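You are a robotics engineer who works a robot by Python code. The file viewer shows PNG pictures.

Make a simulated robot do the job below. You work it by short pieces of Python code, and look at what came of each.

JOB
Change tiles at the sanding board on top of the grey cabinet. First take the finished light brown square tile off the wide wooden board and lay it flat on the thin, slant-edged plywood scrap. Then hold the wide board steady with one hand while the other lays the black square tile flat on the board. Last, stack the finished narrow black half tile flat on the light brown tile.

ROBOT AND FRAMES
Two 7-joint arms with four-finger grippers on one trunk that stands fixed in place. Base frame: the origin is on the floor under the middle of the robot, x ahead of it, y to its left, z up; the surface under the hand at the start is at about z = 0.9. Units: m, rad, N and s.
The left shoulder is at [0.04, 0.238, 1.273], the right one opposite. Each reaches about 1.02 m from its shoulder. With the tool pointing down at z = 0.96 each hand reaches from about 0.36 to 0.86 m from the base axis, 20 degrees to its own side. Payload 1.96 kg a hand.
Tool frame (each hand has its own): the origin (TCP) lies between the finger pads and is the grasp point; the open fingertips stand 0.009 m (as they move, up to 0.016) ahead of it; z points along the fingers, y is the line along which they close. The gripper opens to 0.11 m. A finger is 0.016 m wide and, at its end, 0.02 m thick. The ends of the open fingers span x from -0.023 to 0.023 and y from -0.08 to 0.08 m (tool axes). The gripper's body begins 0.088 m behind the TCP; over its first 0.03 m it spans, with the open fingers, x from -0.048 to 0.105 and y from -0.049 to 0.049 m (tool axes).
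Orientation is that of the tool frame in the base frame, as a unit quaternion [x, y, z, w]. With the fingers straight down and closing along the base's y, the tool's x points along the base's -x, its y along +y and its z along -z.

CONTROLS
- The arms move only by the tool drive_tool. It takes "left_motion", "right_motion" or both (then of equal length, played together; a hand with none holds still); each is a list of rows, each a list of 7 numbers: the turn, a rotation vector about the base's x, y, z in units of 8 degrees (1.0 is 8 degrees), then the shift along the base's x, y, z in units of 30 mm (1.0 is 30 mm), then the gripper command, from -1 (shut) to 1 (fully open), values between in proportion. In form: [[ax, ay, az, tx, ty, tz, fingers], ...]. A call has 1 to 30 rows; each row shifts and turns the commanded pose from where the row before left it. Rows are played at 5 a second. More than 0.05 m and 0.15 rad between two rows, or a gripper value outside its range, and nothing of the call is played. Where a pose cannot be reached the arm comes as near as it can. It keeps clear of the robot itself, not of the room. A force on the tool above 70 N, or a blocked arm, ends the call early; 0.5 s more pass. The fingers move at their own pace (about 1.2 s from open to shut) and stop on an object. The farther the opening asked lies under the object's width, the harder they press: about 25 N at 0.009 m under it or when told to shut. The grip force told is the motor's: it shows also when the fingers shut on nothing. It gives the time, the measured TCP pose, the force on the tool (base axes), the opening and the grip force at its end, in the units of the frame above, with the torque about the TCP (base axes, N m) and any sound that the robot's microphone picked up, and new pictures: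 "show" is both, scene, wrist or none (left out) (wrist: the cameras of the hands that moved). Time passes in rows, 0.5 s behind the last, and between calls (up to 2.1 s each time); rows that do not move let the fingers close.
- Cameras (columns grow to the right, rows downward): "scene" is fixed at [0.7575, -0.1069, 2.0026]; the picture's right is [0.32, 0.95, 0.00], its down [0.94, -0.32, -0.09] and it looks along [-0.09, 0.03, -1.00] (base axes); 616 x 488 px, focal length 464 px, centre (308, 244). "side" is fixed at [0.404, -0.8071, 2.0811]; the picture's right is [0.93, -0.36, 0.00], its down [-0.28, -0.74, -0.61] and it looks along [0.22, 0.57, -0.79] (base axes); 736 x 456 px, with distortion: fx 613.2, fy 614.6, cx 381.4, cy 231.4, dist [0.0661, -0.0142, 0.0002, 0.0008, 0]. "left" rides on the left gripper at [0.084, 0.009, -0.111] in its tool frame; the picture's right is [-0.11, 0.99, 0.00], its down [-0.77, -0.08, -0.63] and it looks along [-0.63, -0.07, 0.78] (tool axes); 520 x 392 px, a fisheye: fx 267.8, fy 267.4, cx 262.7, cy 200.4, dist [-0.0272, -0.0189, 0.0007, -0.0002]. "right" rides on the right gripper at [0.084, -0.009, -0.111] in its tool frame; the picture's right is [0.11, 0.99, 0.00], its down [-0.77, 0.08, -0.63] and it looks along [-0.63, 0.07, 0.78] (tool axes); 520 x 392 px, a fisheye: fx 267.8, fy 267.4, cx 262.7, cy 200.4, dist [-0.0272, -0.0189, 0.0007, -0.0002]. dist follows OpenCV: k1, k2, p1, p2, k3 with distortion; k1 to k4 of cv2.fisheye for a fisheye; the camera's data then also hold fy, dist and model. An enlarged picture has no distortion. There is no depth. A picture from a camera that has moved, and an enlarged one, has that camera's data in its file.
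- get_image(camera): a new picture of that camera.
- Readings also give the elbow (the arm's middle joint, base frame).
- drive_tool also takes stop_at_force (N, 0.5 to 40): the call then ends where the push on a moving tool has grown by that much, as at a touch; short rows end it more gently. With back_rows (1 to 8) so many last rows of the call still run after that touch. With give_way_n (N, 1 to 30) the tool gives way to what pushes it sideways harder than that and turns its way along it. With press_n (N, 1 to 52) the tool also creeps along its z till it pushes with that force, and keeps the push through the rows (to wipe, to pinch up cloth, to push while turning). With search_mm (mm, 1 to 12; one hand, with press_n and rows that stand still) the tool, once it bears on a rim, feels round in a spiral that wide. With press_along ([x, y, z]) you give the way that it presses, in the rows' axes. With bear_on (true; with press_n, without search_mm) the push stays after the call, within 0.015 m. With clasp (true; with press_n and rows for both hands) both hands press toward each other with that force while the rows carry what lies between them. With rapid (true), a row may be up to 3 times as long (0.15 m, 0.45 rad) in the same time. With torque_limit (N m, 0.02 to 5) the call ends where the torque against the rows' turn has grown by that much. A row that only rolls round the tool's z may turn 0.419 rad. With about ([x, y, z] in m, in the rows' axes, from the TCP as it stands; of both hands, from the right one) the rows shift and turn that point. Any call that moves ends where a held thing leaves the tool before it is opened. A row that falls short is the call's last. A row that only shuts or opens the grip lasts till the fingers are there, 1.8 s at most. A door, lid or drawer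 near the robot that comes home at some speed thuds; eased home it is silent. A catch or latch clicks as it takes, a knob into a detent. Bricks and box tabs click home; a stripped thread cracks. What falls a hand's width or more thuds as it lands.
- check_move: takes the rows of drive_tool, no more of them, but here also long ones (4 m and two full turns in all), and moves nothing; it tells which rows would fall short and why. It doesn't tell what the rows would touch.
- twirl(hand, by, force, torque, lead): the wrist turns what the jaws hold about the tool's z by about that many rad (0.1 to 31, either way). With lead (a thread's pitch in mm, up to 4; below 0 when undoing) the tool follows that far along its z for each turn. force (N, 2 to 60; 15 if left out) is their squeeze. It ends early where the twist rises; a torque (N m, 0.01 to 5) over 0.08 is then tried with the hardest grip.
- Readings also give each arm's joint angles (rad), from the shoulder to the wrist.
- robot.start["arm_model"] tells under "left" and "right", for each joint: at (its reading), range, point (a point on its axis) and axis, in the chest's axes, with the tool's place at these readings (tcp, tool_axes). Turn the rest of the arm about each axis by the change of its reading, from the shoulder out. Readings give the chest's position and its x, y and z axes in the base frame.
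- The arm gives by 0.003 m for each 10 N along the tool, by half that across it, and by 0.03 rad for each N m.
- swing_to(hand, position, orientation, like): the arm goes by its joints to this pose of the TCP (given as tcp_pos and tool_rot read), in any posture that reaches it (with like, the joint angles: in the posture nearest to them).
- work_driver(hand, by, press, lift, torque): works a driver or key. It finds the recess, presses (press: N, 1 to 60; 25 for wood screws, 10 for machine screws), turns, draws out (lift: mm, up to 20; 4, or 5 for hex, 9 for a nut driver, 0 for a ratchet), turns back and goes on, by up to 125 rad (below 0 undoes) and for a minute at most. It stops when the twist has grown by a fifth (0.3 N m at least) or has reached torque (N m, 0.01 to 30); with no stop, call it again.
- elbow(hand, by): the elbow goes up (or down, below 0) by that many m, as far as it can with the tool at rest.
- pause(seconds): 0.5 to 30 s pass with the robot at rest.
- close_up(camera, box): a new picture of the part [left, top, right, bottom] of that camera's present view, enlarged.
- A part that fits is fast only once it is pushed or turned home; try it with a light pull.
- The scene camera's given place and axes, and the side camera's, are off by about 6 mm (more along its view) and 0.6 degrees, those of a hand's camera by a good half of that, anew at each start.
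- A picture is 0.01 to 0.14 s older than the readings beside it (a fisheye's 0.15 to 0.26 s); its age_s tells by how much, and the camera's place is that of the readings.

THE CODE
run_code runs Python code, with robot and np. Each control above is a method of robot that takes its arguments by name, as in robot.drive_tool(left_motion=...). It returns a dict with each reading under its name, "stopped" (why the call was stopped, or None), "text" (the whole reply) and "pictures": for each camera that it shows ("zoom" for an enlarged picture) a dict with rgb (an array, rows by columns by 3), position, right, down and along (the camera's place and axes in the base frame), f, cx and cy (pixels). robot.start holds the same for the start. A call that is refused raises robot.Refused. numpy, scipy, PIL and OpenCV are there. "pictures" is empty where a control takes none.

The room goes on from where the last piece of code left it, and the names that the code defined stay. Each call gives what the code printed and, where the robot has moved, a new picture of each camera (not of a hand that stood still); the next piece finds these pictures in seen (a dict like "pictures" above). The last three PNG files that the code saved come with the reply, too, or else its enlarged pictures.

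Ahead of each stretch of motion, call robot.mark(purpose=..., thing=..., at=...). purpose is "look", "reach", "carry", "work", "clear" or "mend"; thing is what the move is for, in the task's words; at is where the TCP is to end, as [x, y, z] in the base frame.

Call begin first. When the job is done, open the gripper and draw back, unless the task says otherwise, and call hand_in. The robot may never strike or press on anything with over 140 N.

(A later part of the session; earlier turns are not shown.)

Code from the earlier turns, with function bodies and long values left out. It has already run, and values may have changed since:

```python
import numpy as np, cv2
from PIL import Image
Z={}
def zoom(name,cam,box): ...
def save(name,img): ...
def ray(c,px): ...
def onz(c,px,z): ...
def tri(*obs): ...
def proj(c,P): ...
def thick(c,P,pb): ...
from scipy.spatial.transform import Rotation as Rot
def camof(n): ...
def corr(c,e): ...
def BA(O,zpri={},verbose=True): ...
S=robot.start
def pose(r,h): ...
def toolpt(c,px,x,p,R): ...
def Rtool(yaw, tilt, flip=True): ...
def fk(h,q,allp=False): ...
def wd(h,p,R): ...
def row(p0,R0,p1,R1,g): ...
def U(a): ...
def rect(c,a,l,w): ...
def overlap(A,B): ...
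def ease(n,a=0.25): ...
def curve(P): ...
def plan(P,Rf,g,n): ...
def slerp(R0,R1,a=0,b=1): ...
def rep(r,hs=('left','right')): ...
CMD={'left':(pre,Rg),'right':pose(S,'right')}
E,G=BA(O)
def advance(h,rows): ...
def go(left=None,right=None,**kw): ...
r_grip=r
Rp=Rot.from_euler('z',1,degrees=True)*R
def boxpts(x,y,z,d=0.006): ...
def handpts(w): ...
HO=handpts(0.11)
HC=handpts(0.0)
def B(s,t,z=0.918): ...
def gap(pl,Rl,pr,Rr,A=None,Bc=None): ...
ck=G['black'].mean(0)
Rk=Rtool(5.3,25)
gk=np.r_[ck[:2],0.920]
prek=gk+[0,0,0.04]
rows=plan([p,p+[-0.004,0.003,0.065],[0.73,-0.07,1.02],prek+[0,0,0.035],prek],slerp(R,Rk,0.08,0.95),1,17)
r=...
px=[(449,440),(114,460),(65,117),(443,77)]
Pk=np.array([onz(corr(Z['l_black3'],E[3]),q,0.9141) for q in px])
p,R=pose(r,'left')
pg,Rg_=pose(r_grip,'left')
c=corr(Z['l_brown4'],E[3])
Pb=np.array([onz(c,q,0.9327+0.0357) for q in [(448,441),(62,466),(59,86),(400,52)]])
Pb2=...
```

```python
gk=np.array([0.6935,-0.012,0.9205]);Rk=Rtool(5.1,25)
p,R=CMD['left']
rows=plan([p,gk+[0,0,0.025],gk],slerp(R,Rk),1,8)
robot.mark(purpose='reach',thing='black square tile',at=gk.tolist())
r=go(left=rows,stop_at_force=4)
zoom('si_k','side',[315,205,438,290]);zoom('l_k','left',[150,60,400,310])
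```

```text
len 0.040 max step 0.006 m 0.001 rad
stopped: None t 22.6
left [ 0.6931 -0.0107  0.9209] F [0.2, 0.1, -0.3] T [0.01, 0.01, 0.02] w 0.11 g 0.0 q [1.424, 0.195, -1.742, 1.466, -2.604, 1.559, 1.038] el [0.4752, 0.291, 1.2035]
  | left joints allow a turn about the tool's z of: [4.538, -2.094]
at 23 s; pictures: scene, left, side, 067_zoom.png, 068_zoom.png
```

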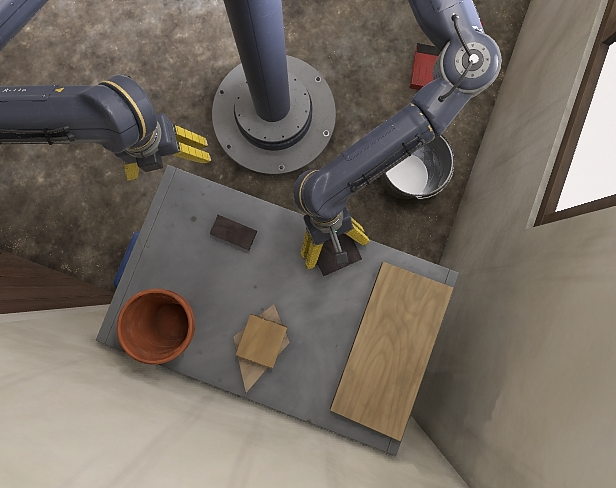

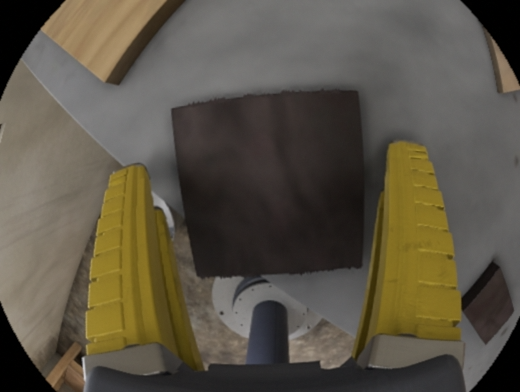

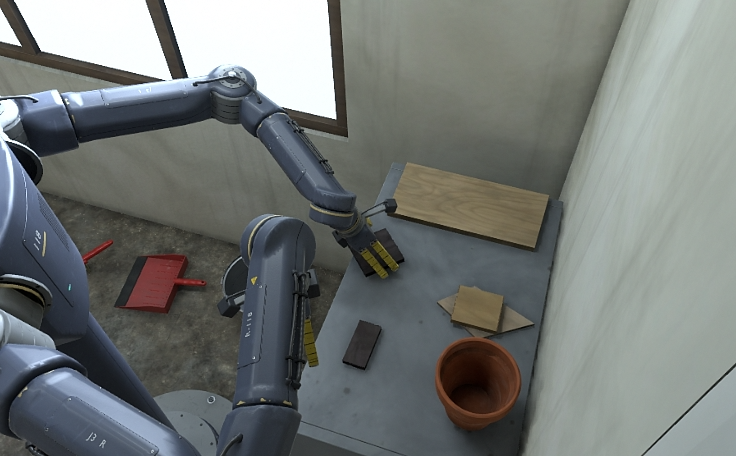

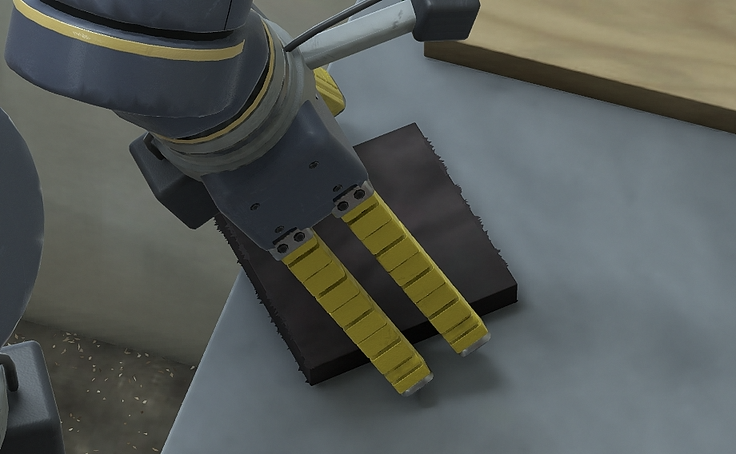

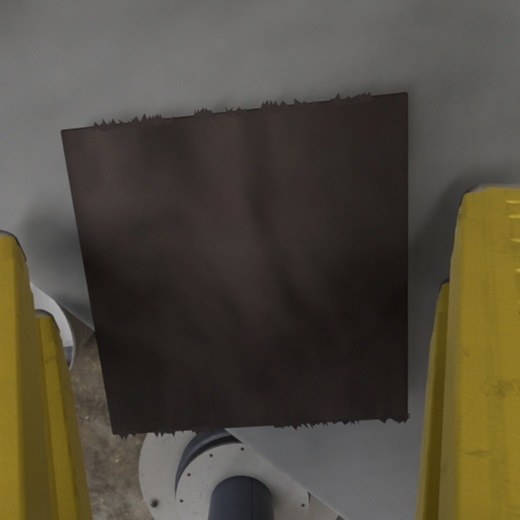

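```python
r=go(left=[[0,0,0,0,-0.01,-0.03,0.45]]+[[0,0,0,0,0,0,0.45]]*3)
r_gripk=r
pl0,Rl0=CMD['left'];pr0,Rr0=CMD['right']
dz=r['left_tcp_pos'][2]-0.9012
Rl1=Rot.from_euler('z',-38.8-5.1,degrees=True)*Rl0
lay=B(0.076,0.088,0.918+dz);hov=B(0.03,0.092,0.985)
hold=B(0.21,0.032,0.943);Rr1=Rtool(22,52);prer=hold+[0,0,0.012]
print(lay,wd('left',lay,Rl1),hold,wd('right',hold,Rr1))
print('right turn',np.degrees((Rr1*Rr0.inv()).as_rotvec()))
rowsL=plan([pl0,pl0+[0,0,0.07],[0.76,0.09,0.995],hov],slerp(Rl0,Rl1,0.15,1),0.45,20)
rowsR=plan([pr0,[0.62,-0.24,1.14],[0.90,-0.07,1.05],hold+[0,0,0.05],prer],slerp(Rr0,Rr1,0,0.95),lambda s:float(np.clip(1-4*s,-1,1)),28)
rowsL+= [[0,0,0,0,0,0,0.45]]*(len(rowsR)-len(rowsL))
def trace(h,rows):
    p,R=CMD[h];o=[]
    for a in rows: p=p+np.array(a[3:6])*0.03;R=Rot.from_rotvec(np.radians(np.array(a[:3])*8))*R;o.append((p,R))
    return o
def potgap(p,R,H):
    P=R.apply(H)+p;return np.hypot(np.maximum(np.hypot(P[:,0]-0.738,P[:,1]+0.423)-0.09,0),np.maximum(P[:,2]-1.04,0)).min()
print([round(gap(*a,*b,Bc=HO if i<12 else HC),3).item() for i,(a,b) in enumerate(zip(trace('left',rowsL),trace('right',rowsR)))])
print('pot',min(potgap(*b,HO) for b in trace('right',rowsR)),'lowest',[round((b[1].apply(HC)+b[0])[:,2].min(),3).item() for b in trace('right',rowsR)])
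print(robot.check_move(left_motion=rowsL,right_motion=rowsR)['text'])
print(robot.check_move(left_motion=rowsL+[[0,0,0,0,0,0,0.45],row(hov,Rl1,lay-[0,0,0.003],Rl1,0.45)],right_motion=rowsR+[[0,0,0,0,0,-0.016/0.03,-1],[0,0,0,0,0,0,-1]])['text'])
```

```text
stopped: None t 24.0
left [ 0.6935 -0.0114  0.918 ] F [1.1, -0.1, -0.2] T [0.01, 0.0, 0.02] w 0.0986 g 23.5 q [1.419, 0.199, -1.737, 1.466, -2.602, 1.552, 1.04] el [0.4704, 0.2954, 1.2004]
  | left joints allow a turn about the tool's z of: [4.538, -2.094]
[0.8747 0.1085 0.9348] 0.7739779820265276 [ 0.944  -0.0191  0.943 ] 0.7763635725677598
right turn [  69.0233   10.1477 -139.008 ]
len 0.262 max step 0.016 m 0.055 rad
len 0.629 max step 0.027 m 0.125 rad
[0.145, 0.141, 0.136, 0.133, 0.134, 0.136, 0.138, 0.146, 0.158, 0.167, 0.176, 0.186, 0.196, 0.194, 0.186, 0.176, 0.166, 0.157, 0.148, 0.142, 0.132, 0.121, 0.104, 0.095, 0.08, 0.076, 0.075, 0.075]
pot 0.12434811041490236 lowest [1.141, 1.14, 1.138, 1.135, 1.131, 1.126, 1.12, 1.114, 1.108, 1.102, 1.095, 1.088, 1.08, 1.073, 1.065, 1.057, 1.049, 1.041, 1.032, 1.024, 1.014, 1.003, 0.988, 0.972, 0.955, 0.941, 0.932, 0.929]
every row is in reach
every row is in reach
at 24 s; pictures: scene, left, side
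```

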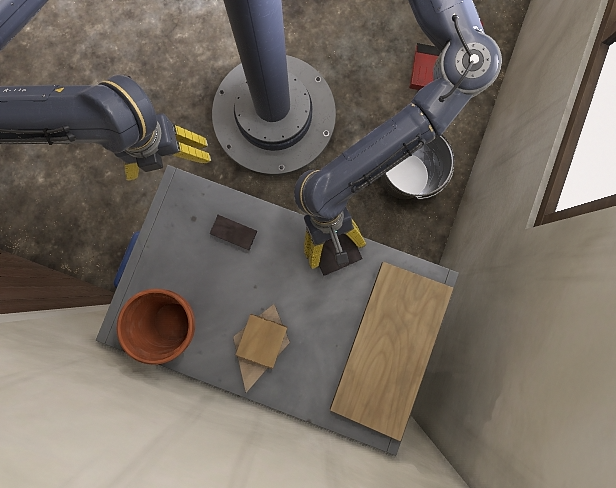

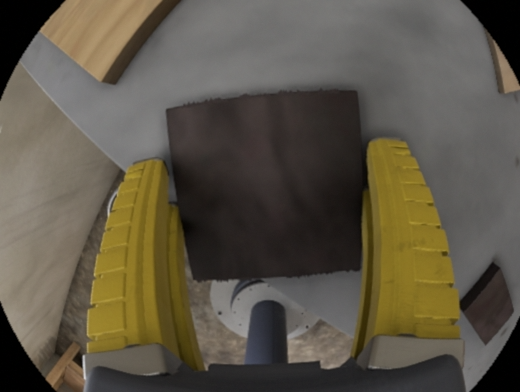

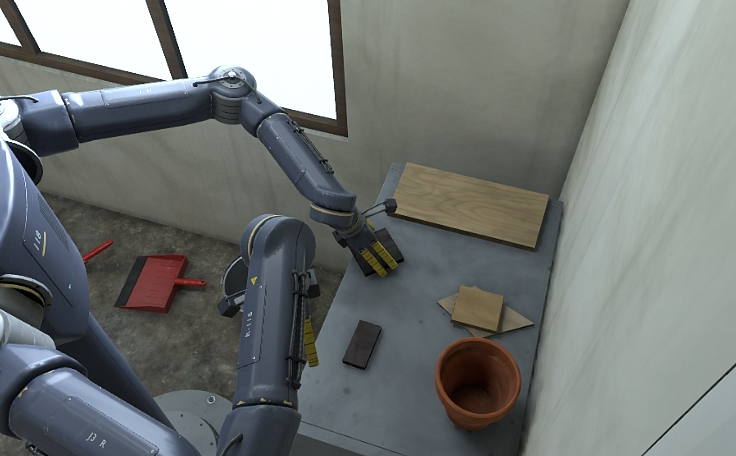

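```python
prer=hold+[0,0,0.015]
rowsR=plan([pr0,[0.62,-0.24,1.14],[0.90,-0.07,1.05],hold+[0,0,0.05],prer],slerp(Rr0,Rr1,0,0.95),lambda s:float(np.clip(1-4*s,-1,1)),28)
rowsL=plan([pl0,pl0+[0,0,0.07],[0.77,0.08,0.99],hov],slerp(Rl0,Rl1,0.15,1),0.45,22)+[[0,0,0,0,0,0,0.45]]*6
print(min(gap(*a,*b,Bc=HO if i<14 else HC) for i,(a,b) in enumerate(zip(trace('left',rowsL),trace('right',rowsR)))))
c=robot.check_move(left_motion=rowsL,right_motion=rowsR);print(c['text'])
if c['text'].startswith('every'):
    robot.mark(purpose='reach',thing='wide wooden board',at=hold.tolist())
    r=go(left=rowsL,right=rowsR)
    zoom('si_h','side',[330,110,580,290])
```

```text
len 0.626 max step 0.027 m 0.125 rad
len 0.259 max step 0.014 m 0.050 rad
0.0749354760663772
every row is in reach
stopped: stopped in row 10 (left hand): the held thing left the tool; the commanded pose is now the measured one t 26.4
left [0.7306 0.0326 0.9888] F [-0.4, 0.6, 0.3] T [0.01, 0.02, 0.01] w 0.0806 g 2.2 q [1.51, 0.319, -1.682, 1.478, -2.429, 1.452, 0.705] el [0.4678, 0.3441, 1.2421]
right [ 0.6225 -0.2258  1.132 ] F [0.3, -0.1, -0.7] T [-0.05, 0.02, 0.01] w 0.04 g 3.2 q [1.552, 0.827, -1.354, 1.703, -1.927, 1.737, -1.948] el [0.3597, -0.5414, 1.2734]
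  | left joints allow a turn about the tool's z of: [4.014, -2.618]
  | right joints allow a turn about the tool's z of: [5.411, -1.047]
  | stopped in row 10 (left hand): the held thing left the tool; the commanded pose is now the measured one
at 26 s; pictures: scene, right, left, side, 076_zoom.png
```

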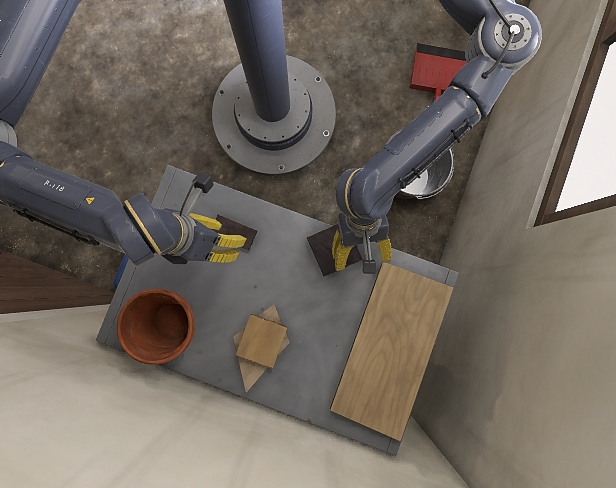

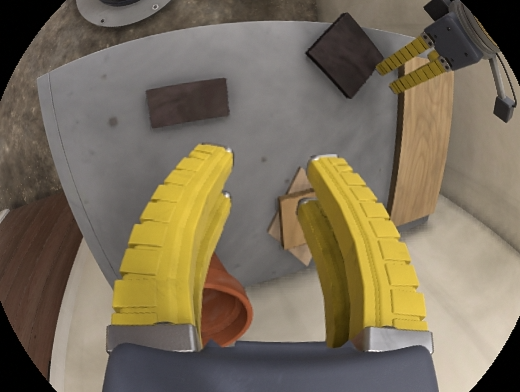

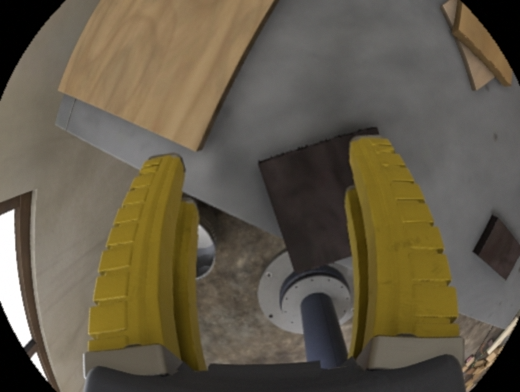

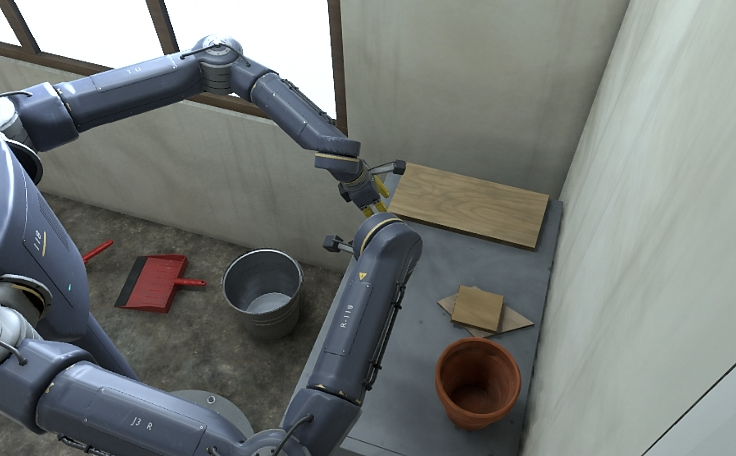

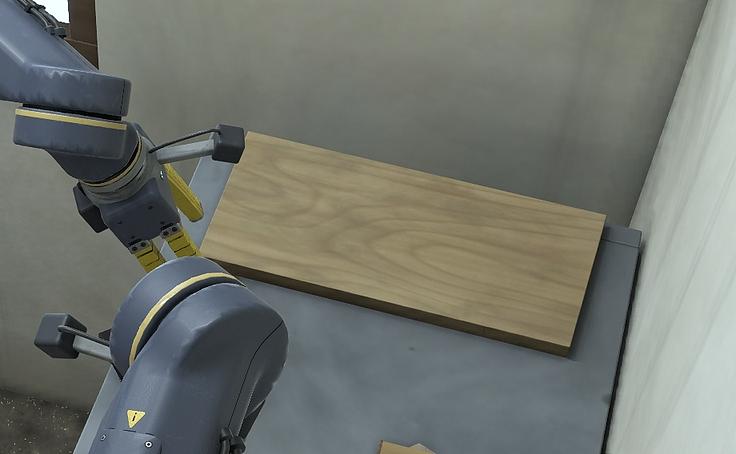

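```python
r_slip=r
print(r['text'])
zoom('r_k','right',[285,0,405,110]);zoom('l_k2','left',[235,105,415,285]);zoom('sc_k','scene',[283,208,386,290])
print(proj(corr(Z['r_k'],E[2]),G['black']));print(proj(corr(Z['l_k2'],E[3]),G['black']));print(proj(corr(Z['sc_k'],E[0]),G['black']))
```

```text
clock: 26.4
left_tcp_pos: [0.7306, 0.0326, 0.9888]
left_tool_rot: [0.974, -0.067, 0.215, 0.015]
left_contact_force: [-0.4, 0.6, 0.3]
left_torque: [0.01, 0.02, 0.01]
left_gripper_width: 0.0806
left_grasp_force: 2.2
left_joint angles: [1.51, 0.319, -1.682, 1.478, -2.429, 1.452, 0.705]
left_elbow: [0.4678, 0.3441, 1.2421]
right_tcp_pos: [0.6225, -0.2258, 1.132]
right_tool_rot: [0.404, 0.897, 0.179, -0.035]
right_contact_force: [0.3, -0.1, -0.7]
right_torque: [-0.05, 0.02, 0.01]
right_gripper_width: 0.04
right_grasp_force: 3.2
right_joint angles: [1.552, 0.827, -1.354, 1.703, -1.927, 1.737, -1.948]
right_elbow: [0.3597, -0.5414, 1.2734]
left joints allow a turn about the tool's z of: [4.014, -2.618]
right joints allow a turn about the tool's z of: [5.411, -1.047]
chest position: [-0.0002, -0.0002, 1.2728]
chest axes: [[1.0, -0.0001, -0.0001], [0.0001, 1.0, -0.0001], [0.0001, 0.0001, 1.0]]
stopped in row 10 (left hand): the held thing left the tool; the commanded pose is now the measured one
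[[ 88.5189 340.2609]
 [227.5906 154.499 ]
 [321.137  324.711 ]
 [196.2985 477.36  ]]
[[438.8817 376.1556]
 [154.7801 455.5513]
 [ 61.7193 187.1616]
 [373.304   82.344 ]]
[[142.9315 174.4554]
 [369.1882  76.6676]
 [472.1247 303.3269]
 [243.4363 403.4101]]
at 26 s; pictures: 078_zoom.png, 079_zoom.png, 080_zoom.png
```

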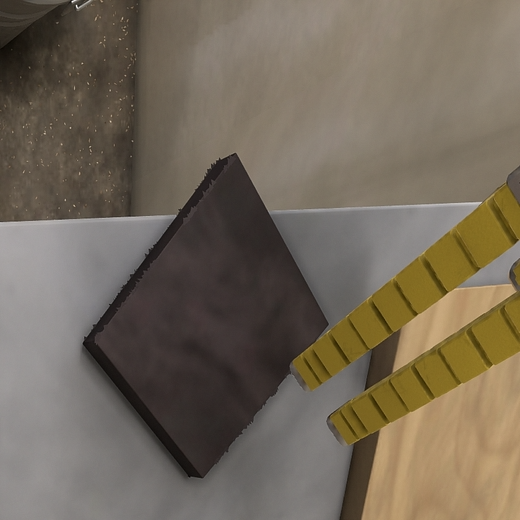

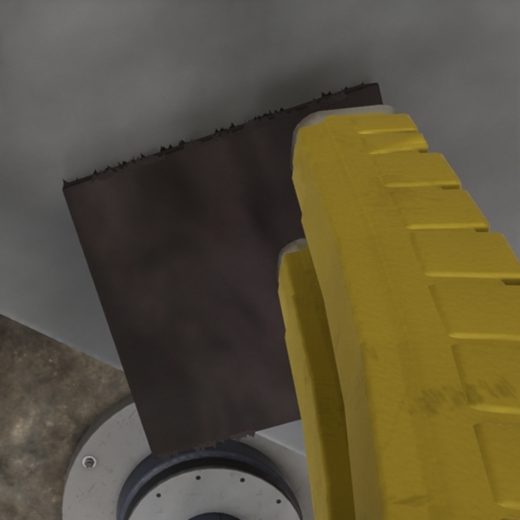

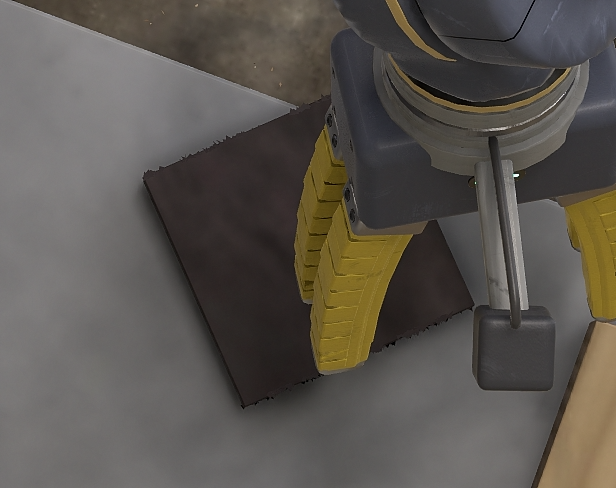

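```python
import os
print(sorted(os.listdir('.')))
print(r_gripk['pictures'].keys())
```

```text
['.link', '.mark', '.new', '.shown', 'now.json', 'ov.png', 'pics', 'printed.txt']
dict_keys([])
at 26 s; pictures: none, as the robot has not moved
```

```python
print(sorted(os.listdir('pics')))
```

```text
['000_left.json', '000_left.png', '000_right.json', '000_right.png', '000_scene.json', '000_scene.png', '000_side.json', '000_side.png', '001_left.json', '001_left.png', '001_right.json', '001_right.png', '001_scene.json', '001_scene.png', '001_side.json', '001_side.png', '002_zoom.json', '002_zoom.png', '003_zoom.json', '003_zoom.png', '004_zoom.json', '004_zoom.png', '005_zoom.json', '005_zoom.png', '006_zoom.json', '006_zoom.png', '007_zoom.json', '007_zoom.png', '008_zoom.json', '008_zoom.png', '009_zoom.json', '009_zoom.png', '010_zoom.json', '010_zoom.png', '011_zoom.json', '011_zoom.png', '012_zoom.json', '012_zoom.png', '013_zoom.json', '013_zoom.png', '014_zoom.json', '014_zoom.png', '015_zoom.json', '015_zoom.png', '016_zoom.json', '016_zoom.png', '017_zoom.json', '017_zoom.png', '018_zoom.json', '018_zoom.png', '019_zoom.json', '019_zoom.png', '020_zoom.json', '020_zoom.png', '021_zoom.json', '021_zoom.png', '022_zoom.json', '022_zoom.png', '027_left.json', '027_left.png', '027_right.json', '027_right.png', '027_scene.json', '027_scene.png', '027_side.json', '027_side.png', '029_left.json', '029_left.png', '029_right.json', '029_right.png', '029_scene.json', '029_scene.png', '029_side.json', '029_side.png', '031_left.json', '031_left.png', '031_right.json', '031_right.png', '031_scene.json', '031_scene.png', '031_side.json', '031_side.png', '032_zoom.json', '032_zoom.png', '033_zoom.json', '033_zoom.png', '034_zoom.json', '034_zoom.png', '035_zoom.json', '035_zoom.png',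 '036_zoom.json', '036_zoom.png', '037_zoom.json', '037_zoom.png', '039_zoom.json', '039_zoom.png', '040_zoom.json', '040_zoom.png', '041_left.json', '041_left.png', '041_right.json', '041_right.png', '041_scene.json', '041_scene.png', '041_side.json', '041_side.png', '042_zoom.json', '042_zoom.png', '044_zoom.json', '044_zoom.png', '045_left.json', '045_left.png', '045_right.json', '045_right.png', '045_scene.json', '045_scene.png', '045_side.json', '045_side.png', '047_zoom.json', '047_zoom.png', '048_zoom.json', '048_zoom.png', '049_left.json', '049_left.png', '049_right.json', '049_right.png', '049_scene.json', '049_scene.png', '049_side.json', '049_side.png', '052_zoom.json', '052_zoom.png', '053_zoom.json', '053_zoom.png', '054_left.json', '054_left.png', '054_right.json', '054_right.png', '054_scene.json', '054_scene.png', '054_side.json', '054_side.png', '057_zoom.json', '057_zoom.png', '058_left.json', '058_left.png', '058_right.json', '058_right.png', '058_scene.json', '058_scene.png', '058_side.json', '058_side.png', '062_left.json', '062_left.png', '062_right.json', '062_right.png', '062_scene.json', '062_scene.png', '062_side.json', '062_side.png', '063_zoom.json', '063_zoom.png', '064_zoom.json', '064_zoom.png', '065_zoom.json', '065_zoom.png', '067_zoom.json', '067_zoom.png', '068_zoom.json', '068_zoom.png', '069_left.json', '069_left.png', '069_right.json', '069_right.png', '069_scene.json', '069_scene.png', '069_side.json', '069_side.png', '073_left.json', '073_left.png', '073_right.json', '073_right.png', '073_scene.json', '073_scene.png', '073_side.json', '073_side.png', '076_zoom.json', '076_zoom.png', '077_left.json', '077_left.png', '077_right.json', '077_right.png', '077_scene.json', '077_scene.png', '077_side.json', '077_side.png', '078_zoom.json',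 '078_zoom.png', '079_zoom.json', '079_zoom.png', '080_zoom.json', '080_zoom.png']
at 26 s; pictures: none, as the robot has not moved
```

```python
def ld(n): return np.array(Image.open('pics/'+n+'.png').convert('RGB'))
def crop(n,b,f): return cv2.resize(ld(n)[b[1]:b[3],b[0]:b[2]],None,fx=f,fy=f,interpolation=cv2.INTER_CUBIC)
gam=lambda a:(255*(a/255.)**0.7).astype(np.uint8)
save('cmp1',gam(np.vstack([crop('045_left',(120,80,430,300),3),crop('073_left',(120,80,430,300),3)])))
save('cmp2',gam(np.hstack([crop('069_side',(335,210,420,295),7),crop('073_side',(335,210,420,295),7)])))
save('cmp3',gam(np.hstack([crop('069_right',(380,120,500,260),5),crop('073_right',(380,120,500,260),5)])))
```

```text
at 26 s; pictures: cmp1.png, cmp2.png, cmp3.png
```

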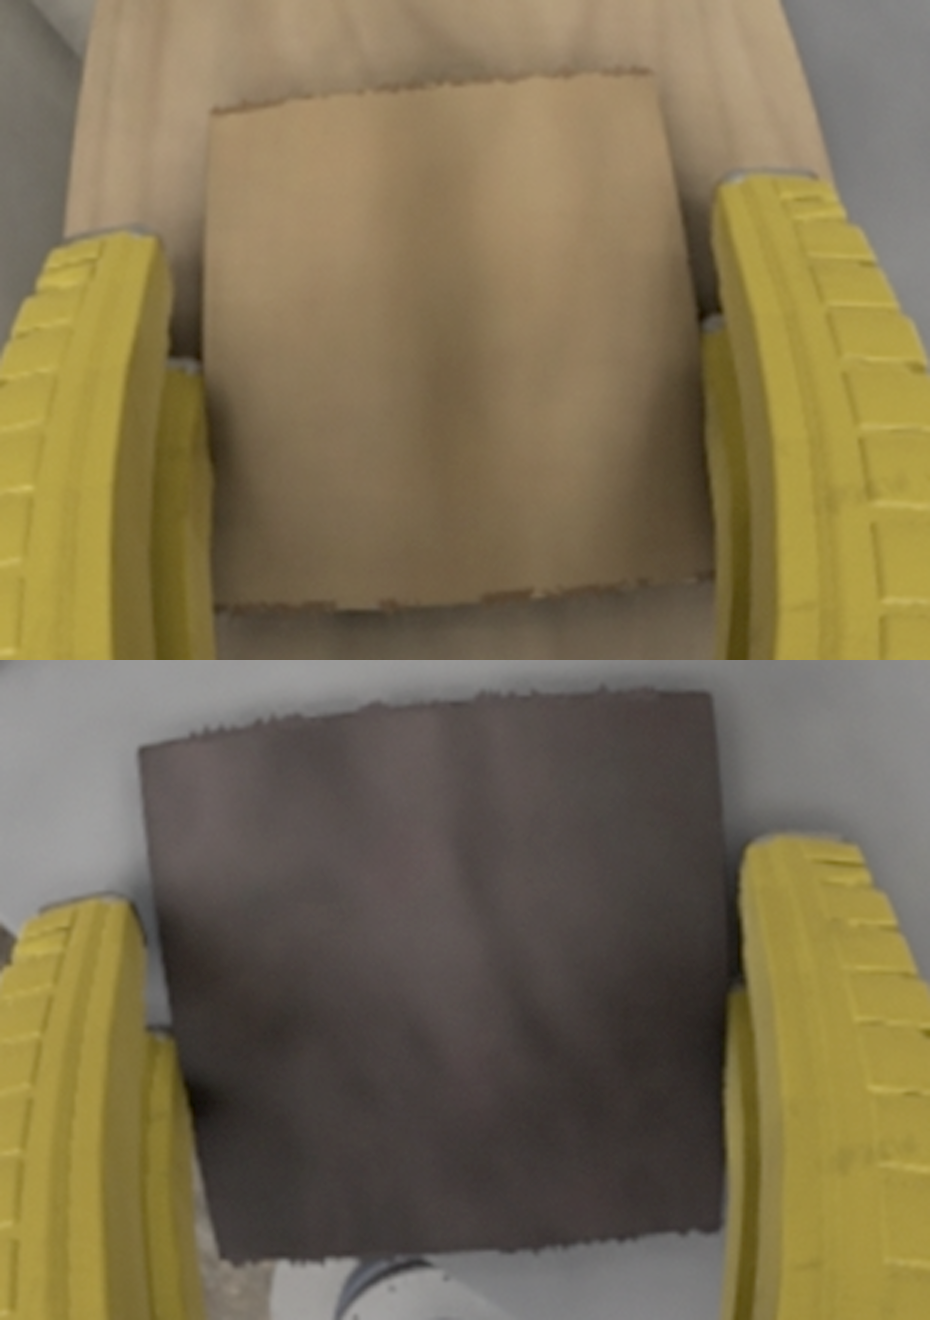

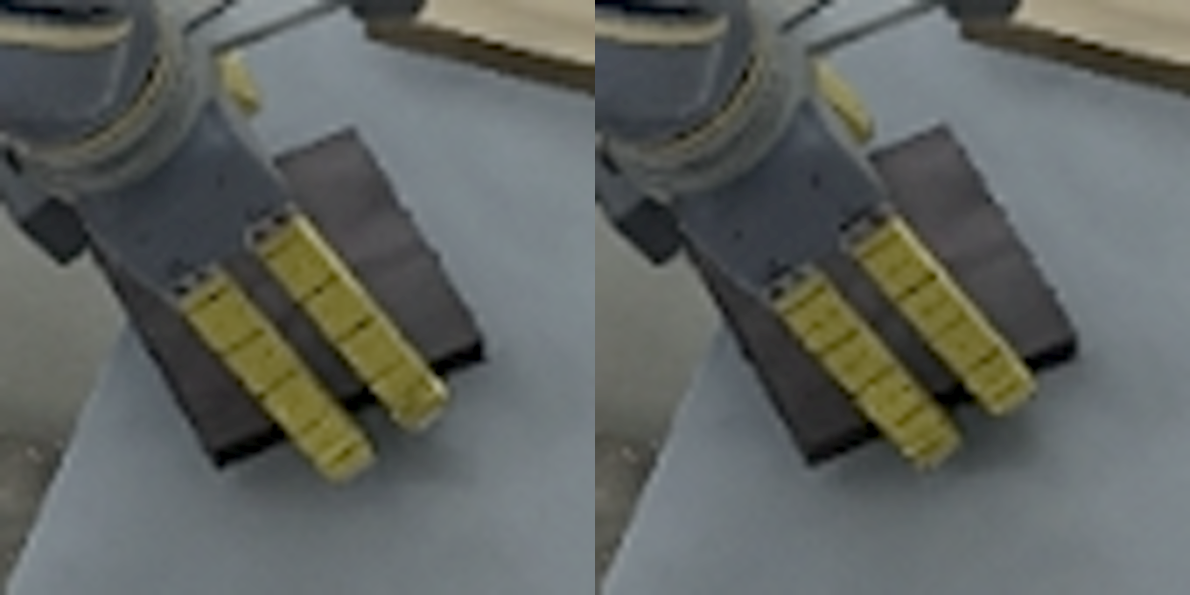

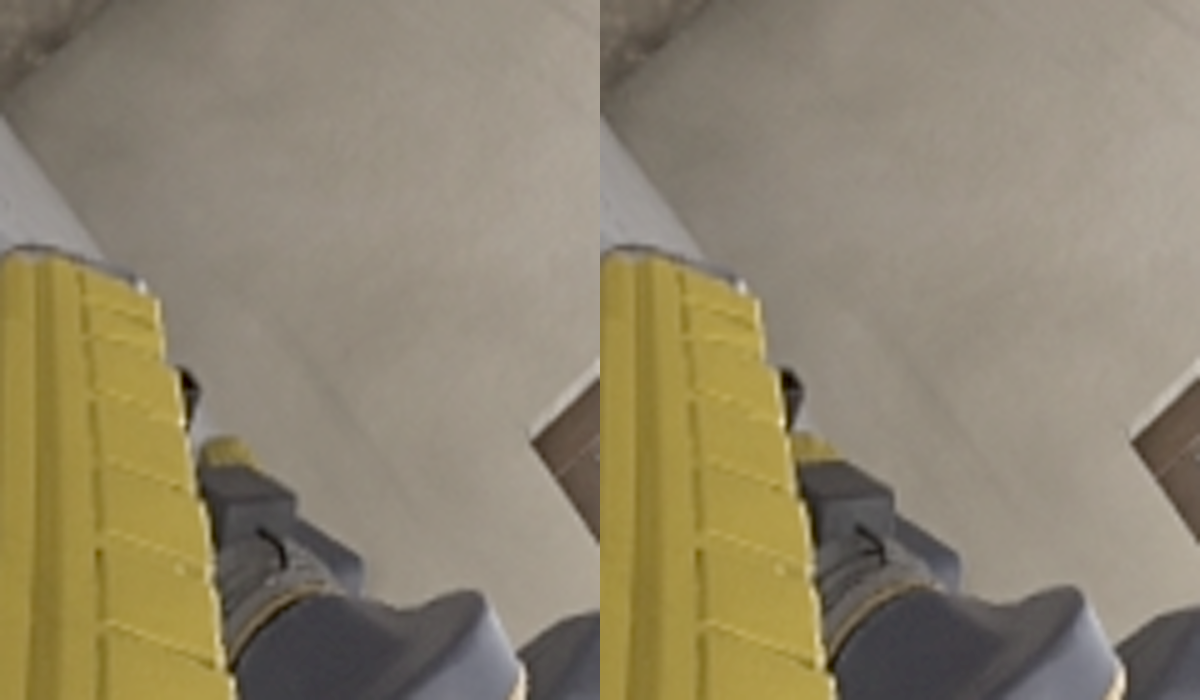

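```python
pS,RS=pose(S,'left');cL=corr(S['pictures']['left'],E[3])
pS2,RS2=pose(S,'right');cR=corr(S['pictures']['right'],E[2])
def rectify(n,x=0.021,hand='left'):
    ys=np.arange(-0.09,0.09,0.00025);zs=np.arange(0.025,-0.095,-0.00025)
    Y,Zz=np.meshgrid(ys,zs);P=np.stack([np.full(Y.size,x),Y.ravel(),Zz.ravel()],1)
    c,p,R=(cL,pS,RS) if hand=='left' else (cR,pS2,RS2)
    uv=proj(c,R.apply(P)+p).reshape(*Y.shape,2).astype('f')
    im=cv2.remap(ld(n),uv[...,0],uv[...,1],cv2.INTER_CUBIC)
    for y in np.arange(-0.08,0.081,0.01): im[::4,int(round((y+0.09)/0.00025))]=(255,255,255)
    for z in np.arange(0.02,-0.09,-0.01): im[int(round((0.025-z)/0.00025)),::4]=(255,0,0) if abs(z)<1e-6 else (255,255,255)
    return im
save('rect',np.vstack([np.hstack([rectify('069_left'),rectify('073_left')]),np.hstack([rectify('045_left'),rectify('077_left')]),np.hstack([rectify('077_right',hand='right'),rectify('073_right',hand='right')])]))
```

```text
at 26 s; pictures: rect.png
```

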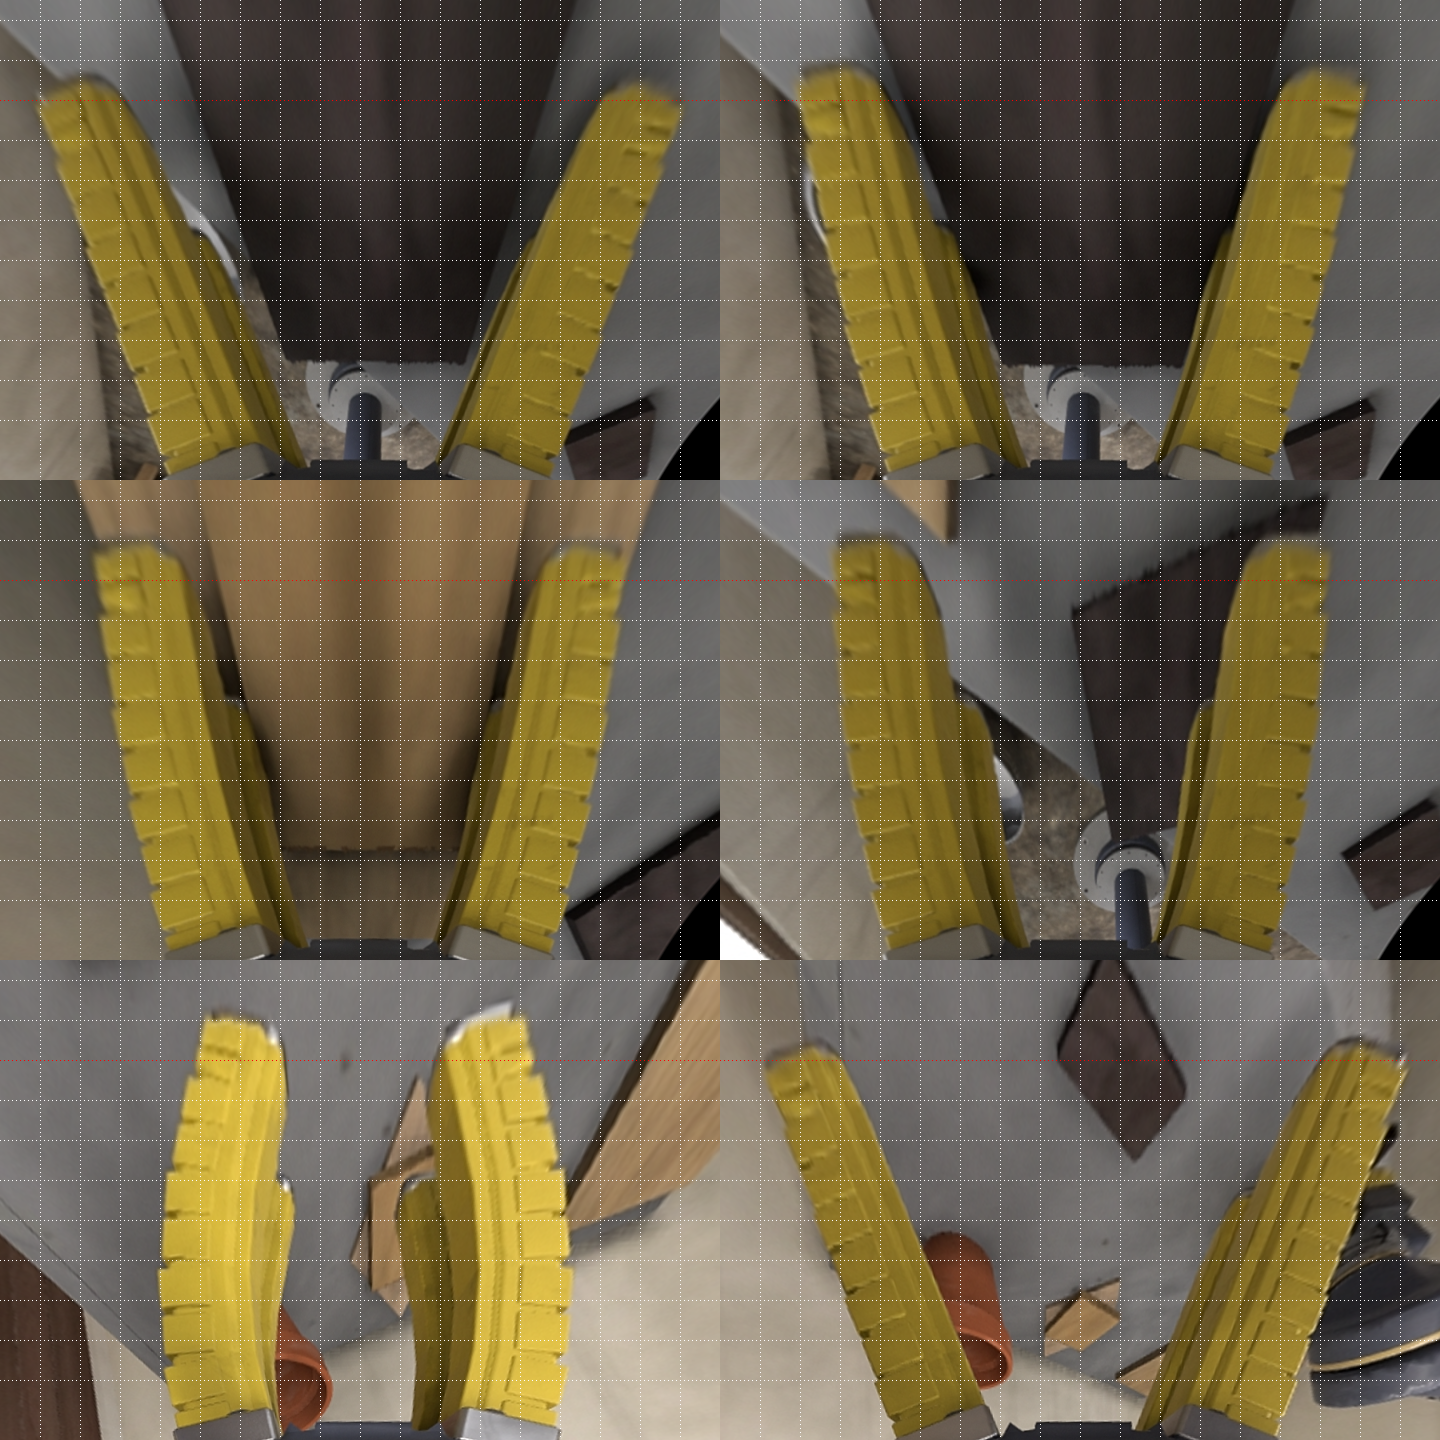

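```python
p=np.array([0.6931,-0.0107,0.9209]);R=Rk
c=corr(Z['si_k'],E[1])
print('tile top model',proj(c,G['black']))
for x in (-0.023,-0.007,0.007,0.023): print(x,proj(c,R.apply([[x,0.08,0.001]])+p))
img=gam(cv2.resize(Z['si_k']['rgb'],None,fx=4,fy=4,interpolation=cv2.INTER_CUBIC))
for x0,x1 in [(-0.023,-0.007),(0.007,0.023)]:
    P=np.array([[x0,0.0615,0.009],[x1,0.0615,0.009],[x1,0.08,0.002],[x0,0.08,0.002]])
    cv2.polylines(img,[np.round((proj(c,R.apply(P)+p)+0.5)*4).astype(np.int32)],True,(255,0,0),1)
cv2.polylines(img,[np.round((proj(c,G['black'])+0.5)*4).astype(np.int32)],True,(0,255,0),1)
save('ov',img[1000:1750,1150:2150])
# the same from the right hand's camera now
p,R=pose(r_slip,'left');c=corr(Z['r_k'],E[2])
img=cv2.resize(Z['r_k']['rgb'],None,fx=2,fy=2,interpolation=cv2.INTER_CUBIC)
for x0,x1 in [(-0.023,-0.007),(0.007,0.023)]:
    P=np.array([[x0,0.041,0.013],[x1,0.041,0.013],[x1,0.061,0.013],[x0,0.061,0.013]])
    cv2.polylines(img,[np.round((proj(c,R.apply(P)+p)+0.5)*2).astype(np.int32)],True,(255,0,0),1)
cv2.polylines(img,[np.round((proj(c,G['black'])+0.5)*2).astype(np.int32)],True,(0,255,0),1)
save('ov2',img)
```

```text
tile top model [[309.7924 368.9636]
 [214.9585 202.2149]
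 [415.226  123.3958]
 [516.549  284.8463]]
-0.023 [[402.4036 401.3225]]
-0.007 [[433.1187 379.9501]]
0.007 [[460.0475 361.2123]]
0.023 [[490.8841 339.7553]]
at 26 s; pictures: ov.png, ov2.png
```

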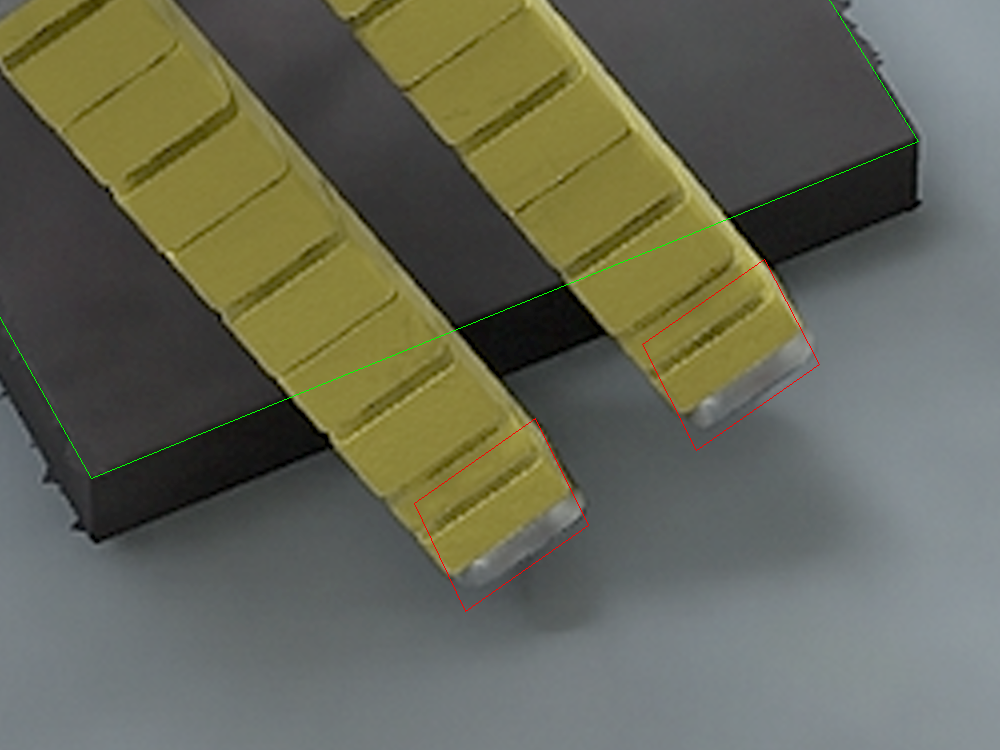

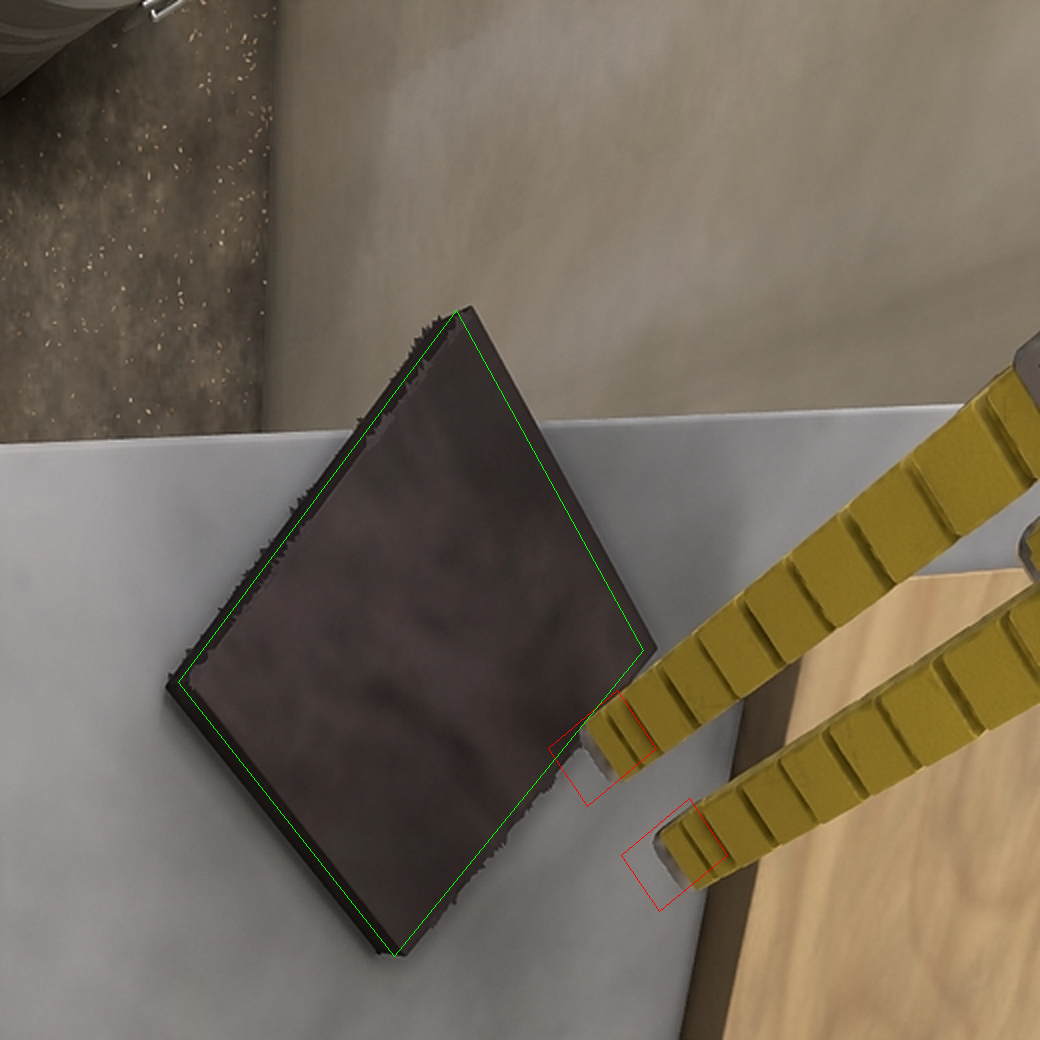

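```python
p,R=CMD['left']
Pk2=np.array([onz(corr(Z['sc_k'],E[0]),q,0.9141) for q in [(145,176),(474,305),(246,406)]]);print(Pk2,(Pk2[0]+Pk2[1])/2)
Pk3=np.array([onz(corr(Z['l_k2'],E[3]),q,0.9141) for q in [(156,459),(63,189),(378,84)]]);print(Pk3,(Pk3[0]+Pk3[2])/2)
for th,off,s,t in [(5,0.018,0.052,0.056),(5,0.018,0.056,0.058),(5,0.018,0.06,0.06),(7,0.018,0.056,0.058),(7,0.018,0.06,0.06),(7,0.018,0.065,0.062),(9,0.018,0.06,0.06)]:
    Ra=Rtool(5.1,th);pa=np.array([0.6935,-0.0115,0.915])-off*U(5.1)
    Rb=Rtool(-38.8,th);pb=B(s-off,t,0.931)
    c=robot.check_move(left_motion=[row(p,R,pa,Ra,1),row(pa,Ra,pb+[0,0,0.03],Rb,1),row(pb+[0,0,0.03],Rb,pb,Rb,1)])
    print(th,off,s,t,round(wd('left',pb,Rb),4),c['text'])
```

```text
[[ 0.6488 -0.0644  0.9141]
 [ 0.7387  0.0433  0.9141]
 [ 0.7481 -0.0553  0.9141]] [ 0.6938 -0.0106  0.9141]
[[ 0.6378  0.033   0.9141]
 [ 0.7373  0.0425  0.9141]
 [ 0.7461 -0.0573  0.9141]] [ 0.6919 -0.0121  0.9141]
5 0.018 0.052 0.056 0.7835 every row is in reach
5 0.018 0.056 0.058 0.788 every row is in reach
5 0.018 0.06 0.06 0.7924 every row is in reach
7 0.018 0.056 0.058 0.7813 every row is in reach
7 0.018 0.06 0.06 0.7857 every row is in reach
7 0.018 0.065 0.062 0.791 every row is in reach
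9 0.018 0.06 0.06 0.7792 every row is in reach
at 26 s; pictures: scene, side
```

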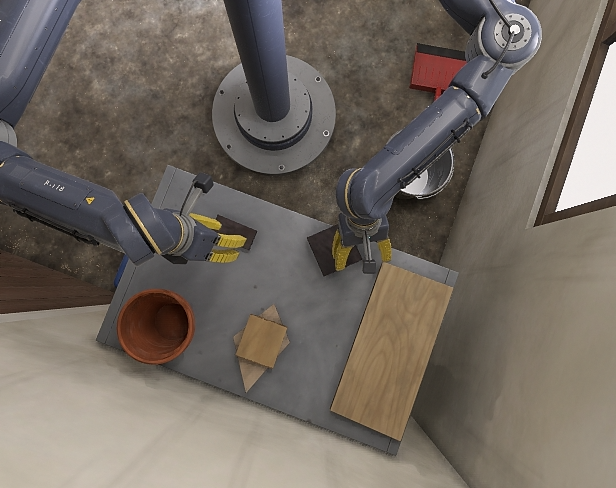

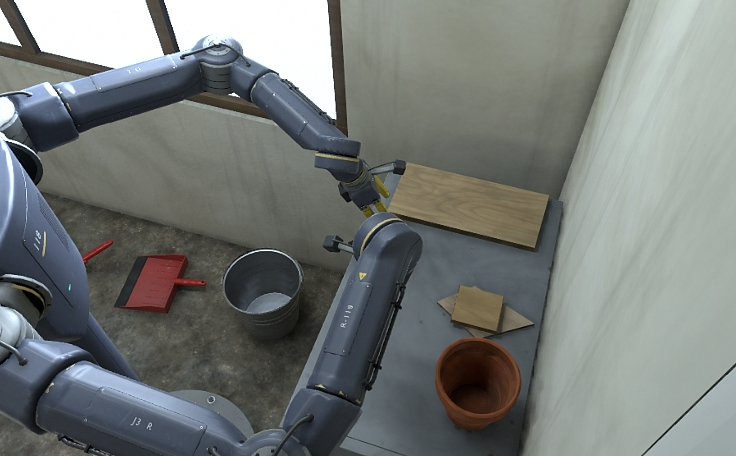

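```python
Rk=Rtool(5.2,7);ckk=np.array([0.693,-0.0114,0]);gk=ckk+[0,0,0.9125]-0.018*U(5.2);prek=gk+[0,0,0.025]
print('gap now',gap(gk,Rk,*CMD['right'],Bc=HO),'gap at lay',gap(B(0.041,0.059,0.93),Rtool(-38.8,7),hold,Rr1))
p,R=CMD['left']
rows=plan([p,prek+[0,0,0.04],prek],slerp(R,Rk,0,0.9),1,9)
c=robot.check_move(left_motion=rows);print(c['text'])
if c['text'].startswith('every'):
    robot.mark(purpose='mend',thing='black square tile',at=gk.tolist())
    r=go(left=rows)
    zoom('l_k3','left',[150,40,390,280]);print(proj(corr(Z['l_k3'],E[3]),G['black']))
```

```text
gap now 0.08639282245954635 gap at lay 0.02406424955682161
len 0.096 max step 0.013 m 0.058 rad
every row is in reach
stopped: None t 28.7
left [ 0.6743 -0.0119  0.9381] F [-0.3, 0.3, 0.3] T [0.01, 0.0, -0.01] w 0.1095 g 0.0 q [1.459, 0.169, -1.686, 1.309, -2.262, 1.651, 0.763] el [0.4794, 0.2793, 1.2195]
  | left joints allow a turn about the tool's z of: [3.84, -2.443]
[[396.2863 373.8678]
 [135.1265 395.1896]
 [ 47.5692  99.5019]
 [423.2834  49.9067]]
at 29 s; pictures: scene, left, side, 091_zoom.png
```

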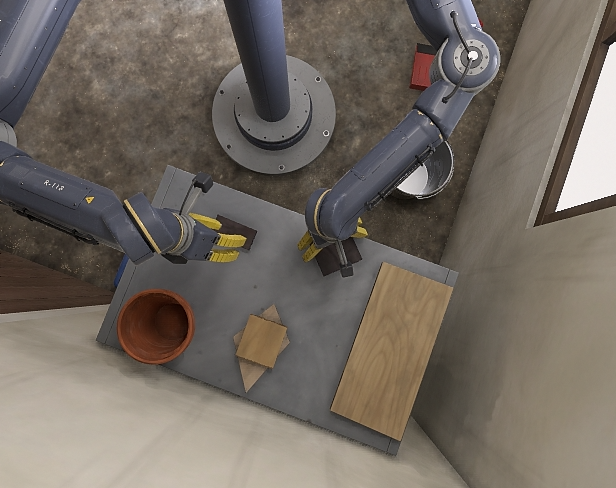

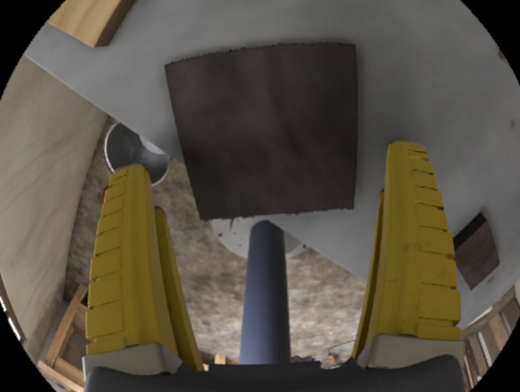

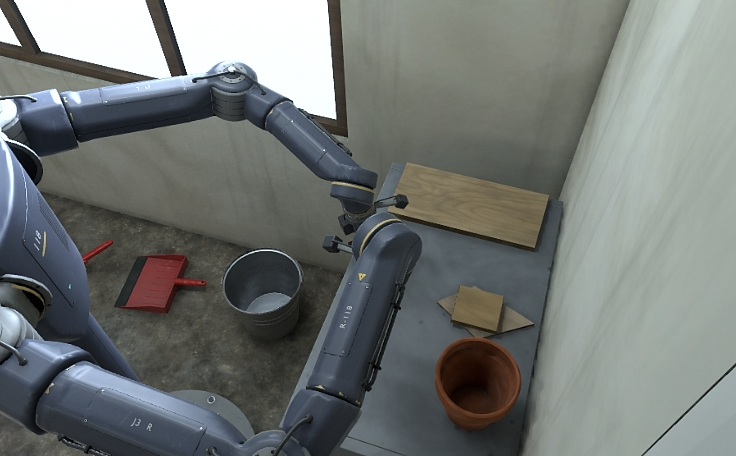

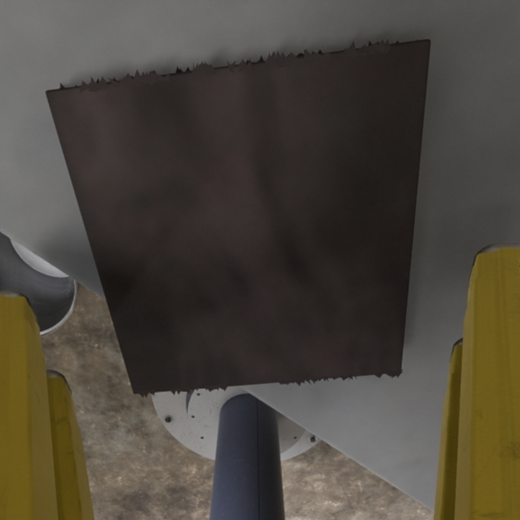

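```python
rows=[[0,0,0,0,0,-d/0.03,1] for d in (0.003,0.005,0.005,0.005,0.003,0.002)+(0.0015,)*8]
r=go(left=rows,stop_at_force=3)
zoom('r_k','right',[285,0,405,110]);zoom('l_k4','left',[130,30,410,310])
```

```text
stopped: stopped in row 11 (left hand): the force on the tool changed by as much as was asked; the commanded pose now lies on the row's line, as far along as the tool got t 31.3
left [ 0.6746 -0.0128  0.9111] F [-1.4, 0.3, 1.3] T [-0.02, 0.02, -0.01] w 0.1095 g 0.0 q [1.421, 0.161, -1.693, 1.286, -2.278, 1.616, 0.771] el [0.4776, 0.2767, 1.2014]
  | left joints allow a turn about the tool's z of: [3.84, -2.443]
  | stopped in row 11 (left hand): the force on the tool changed by as much as was asked; the commanded pose now lies on the row's line, as far along as the tool got
at 31 s; pictures: scene, left, side, 094_zoom.png, 095_zoom.png
```

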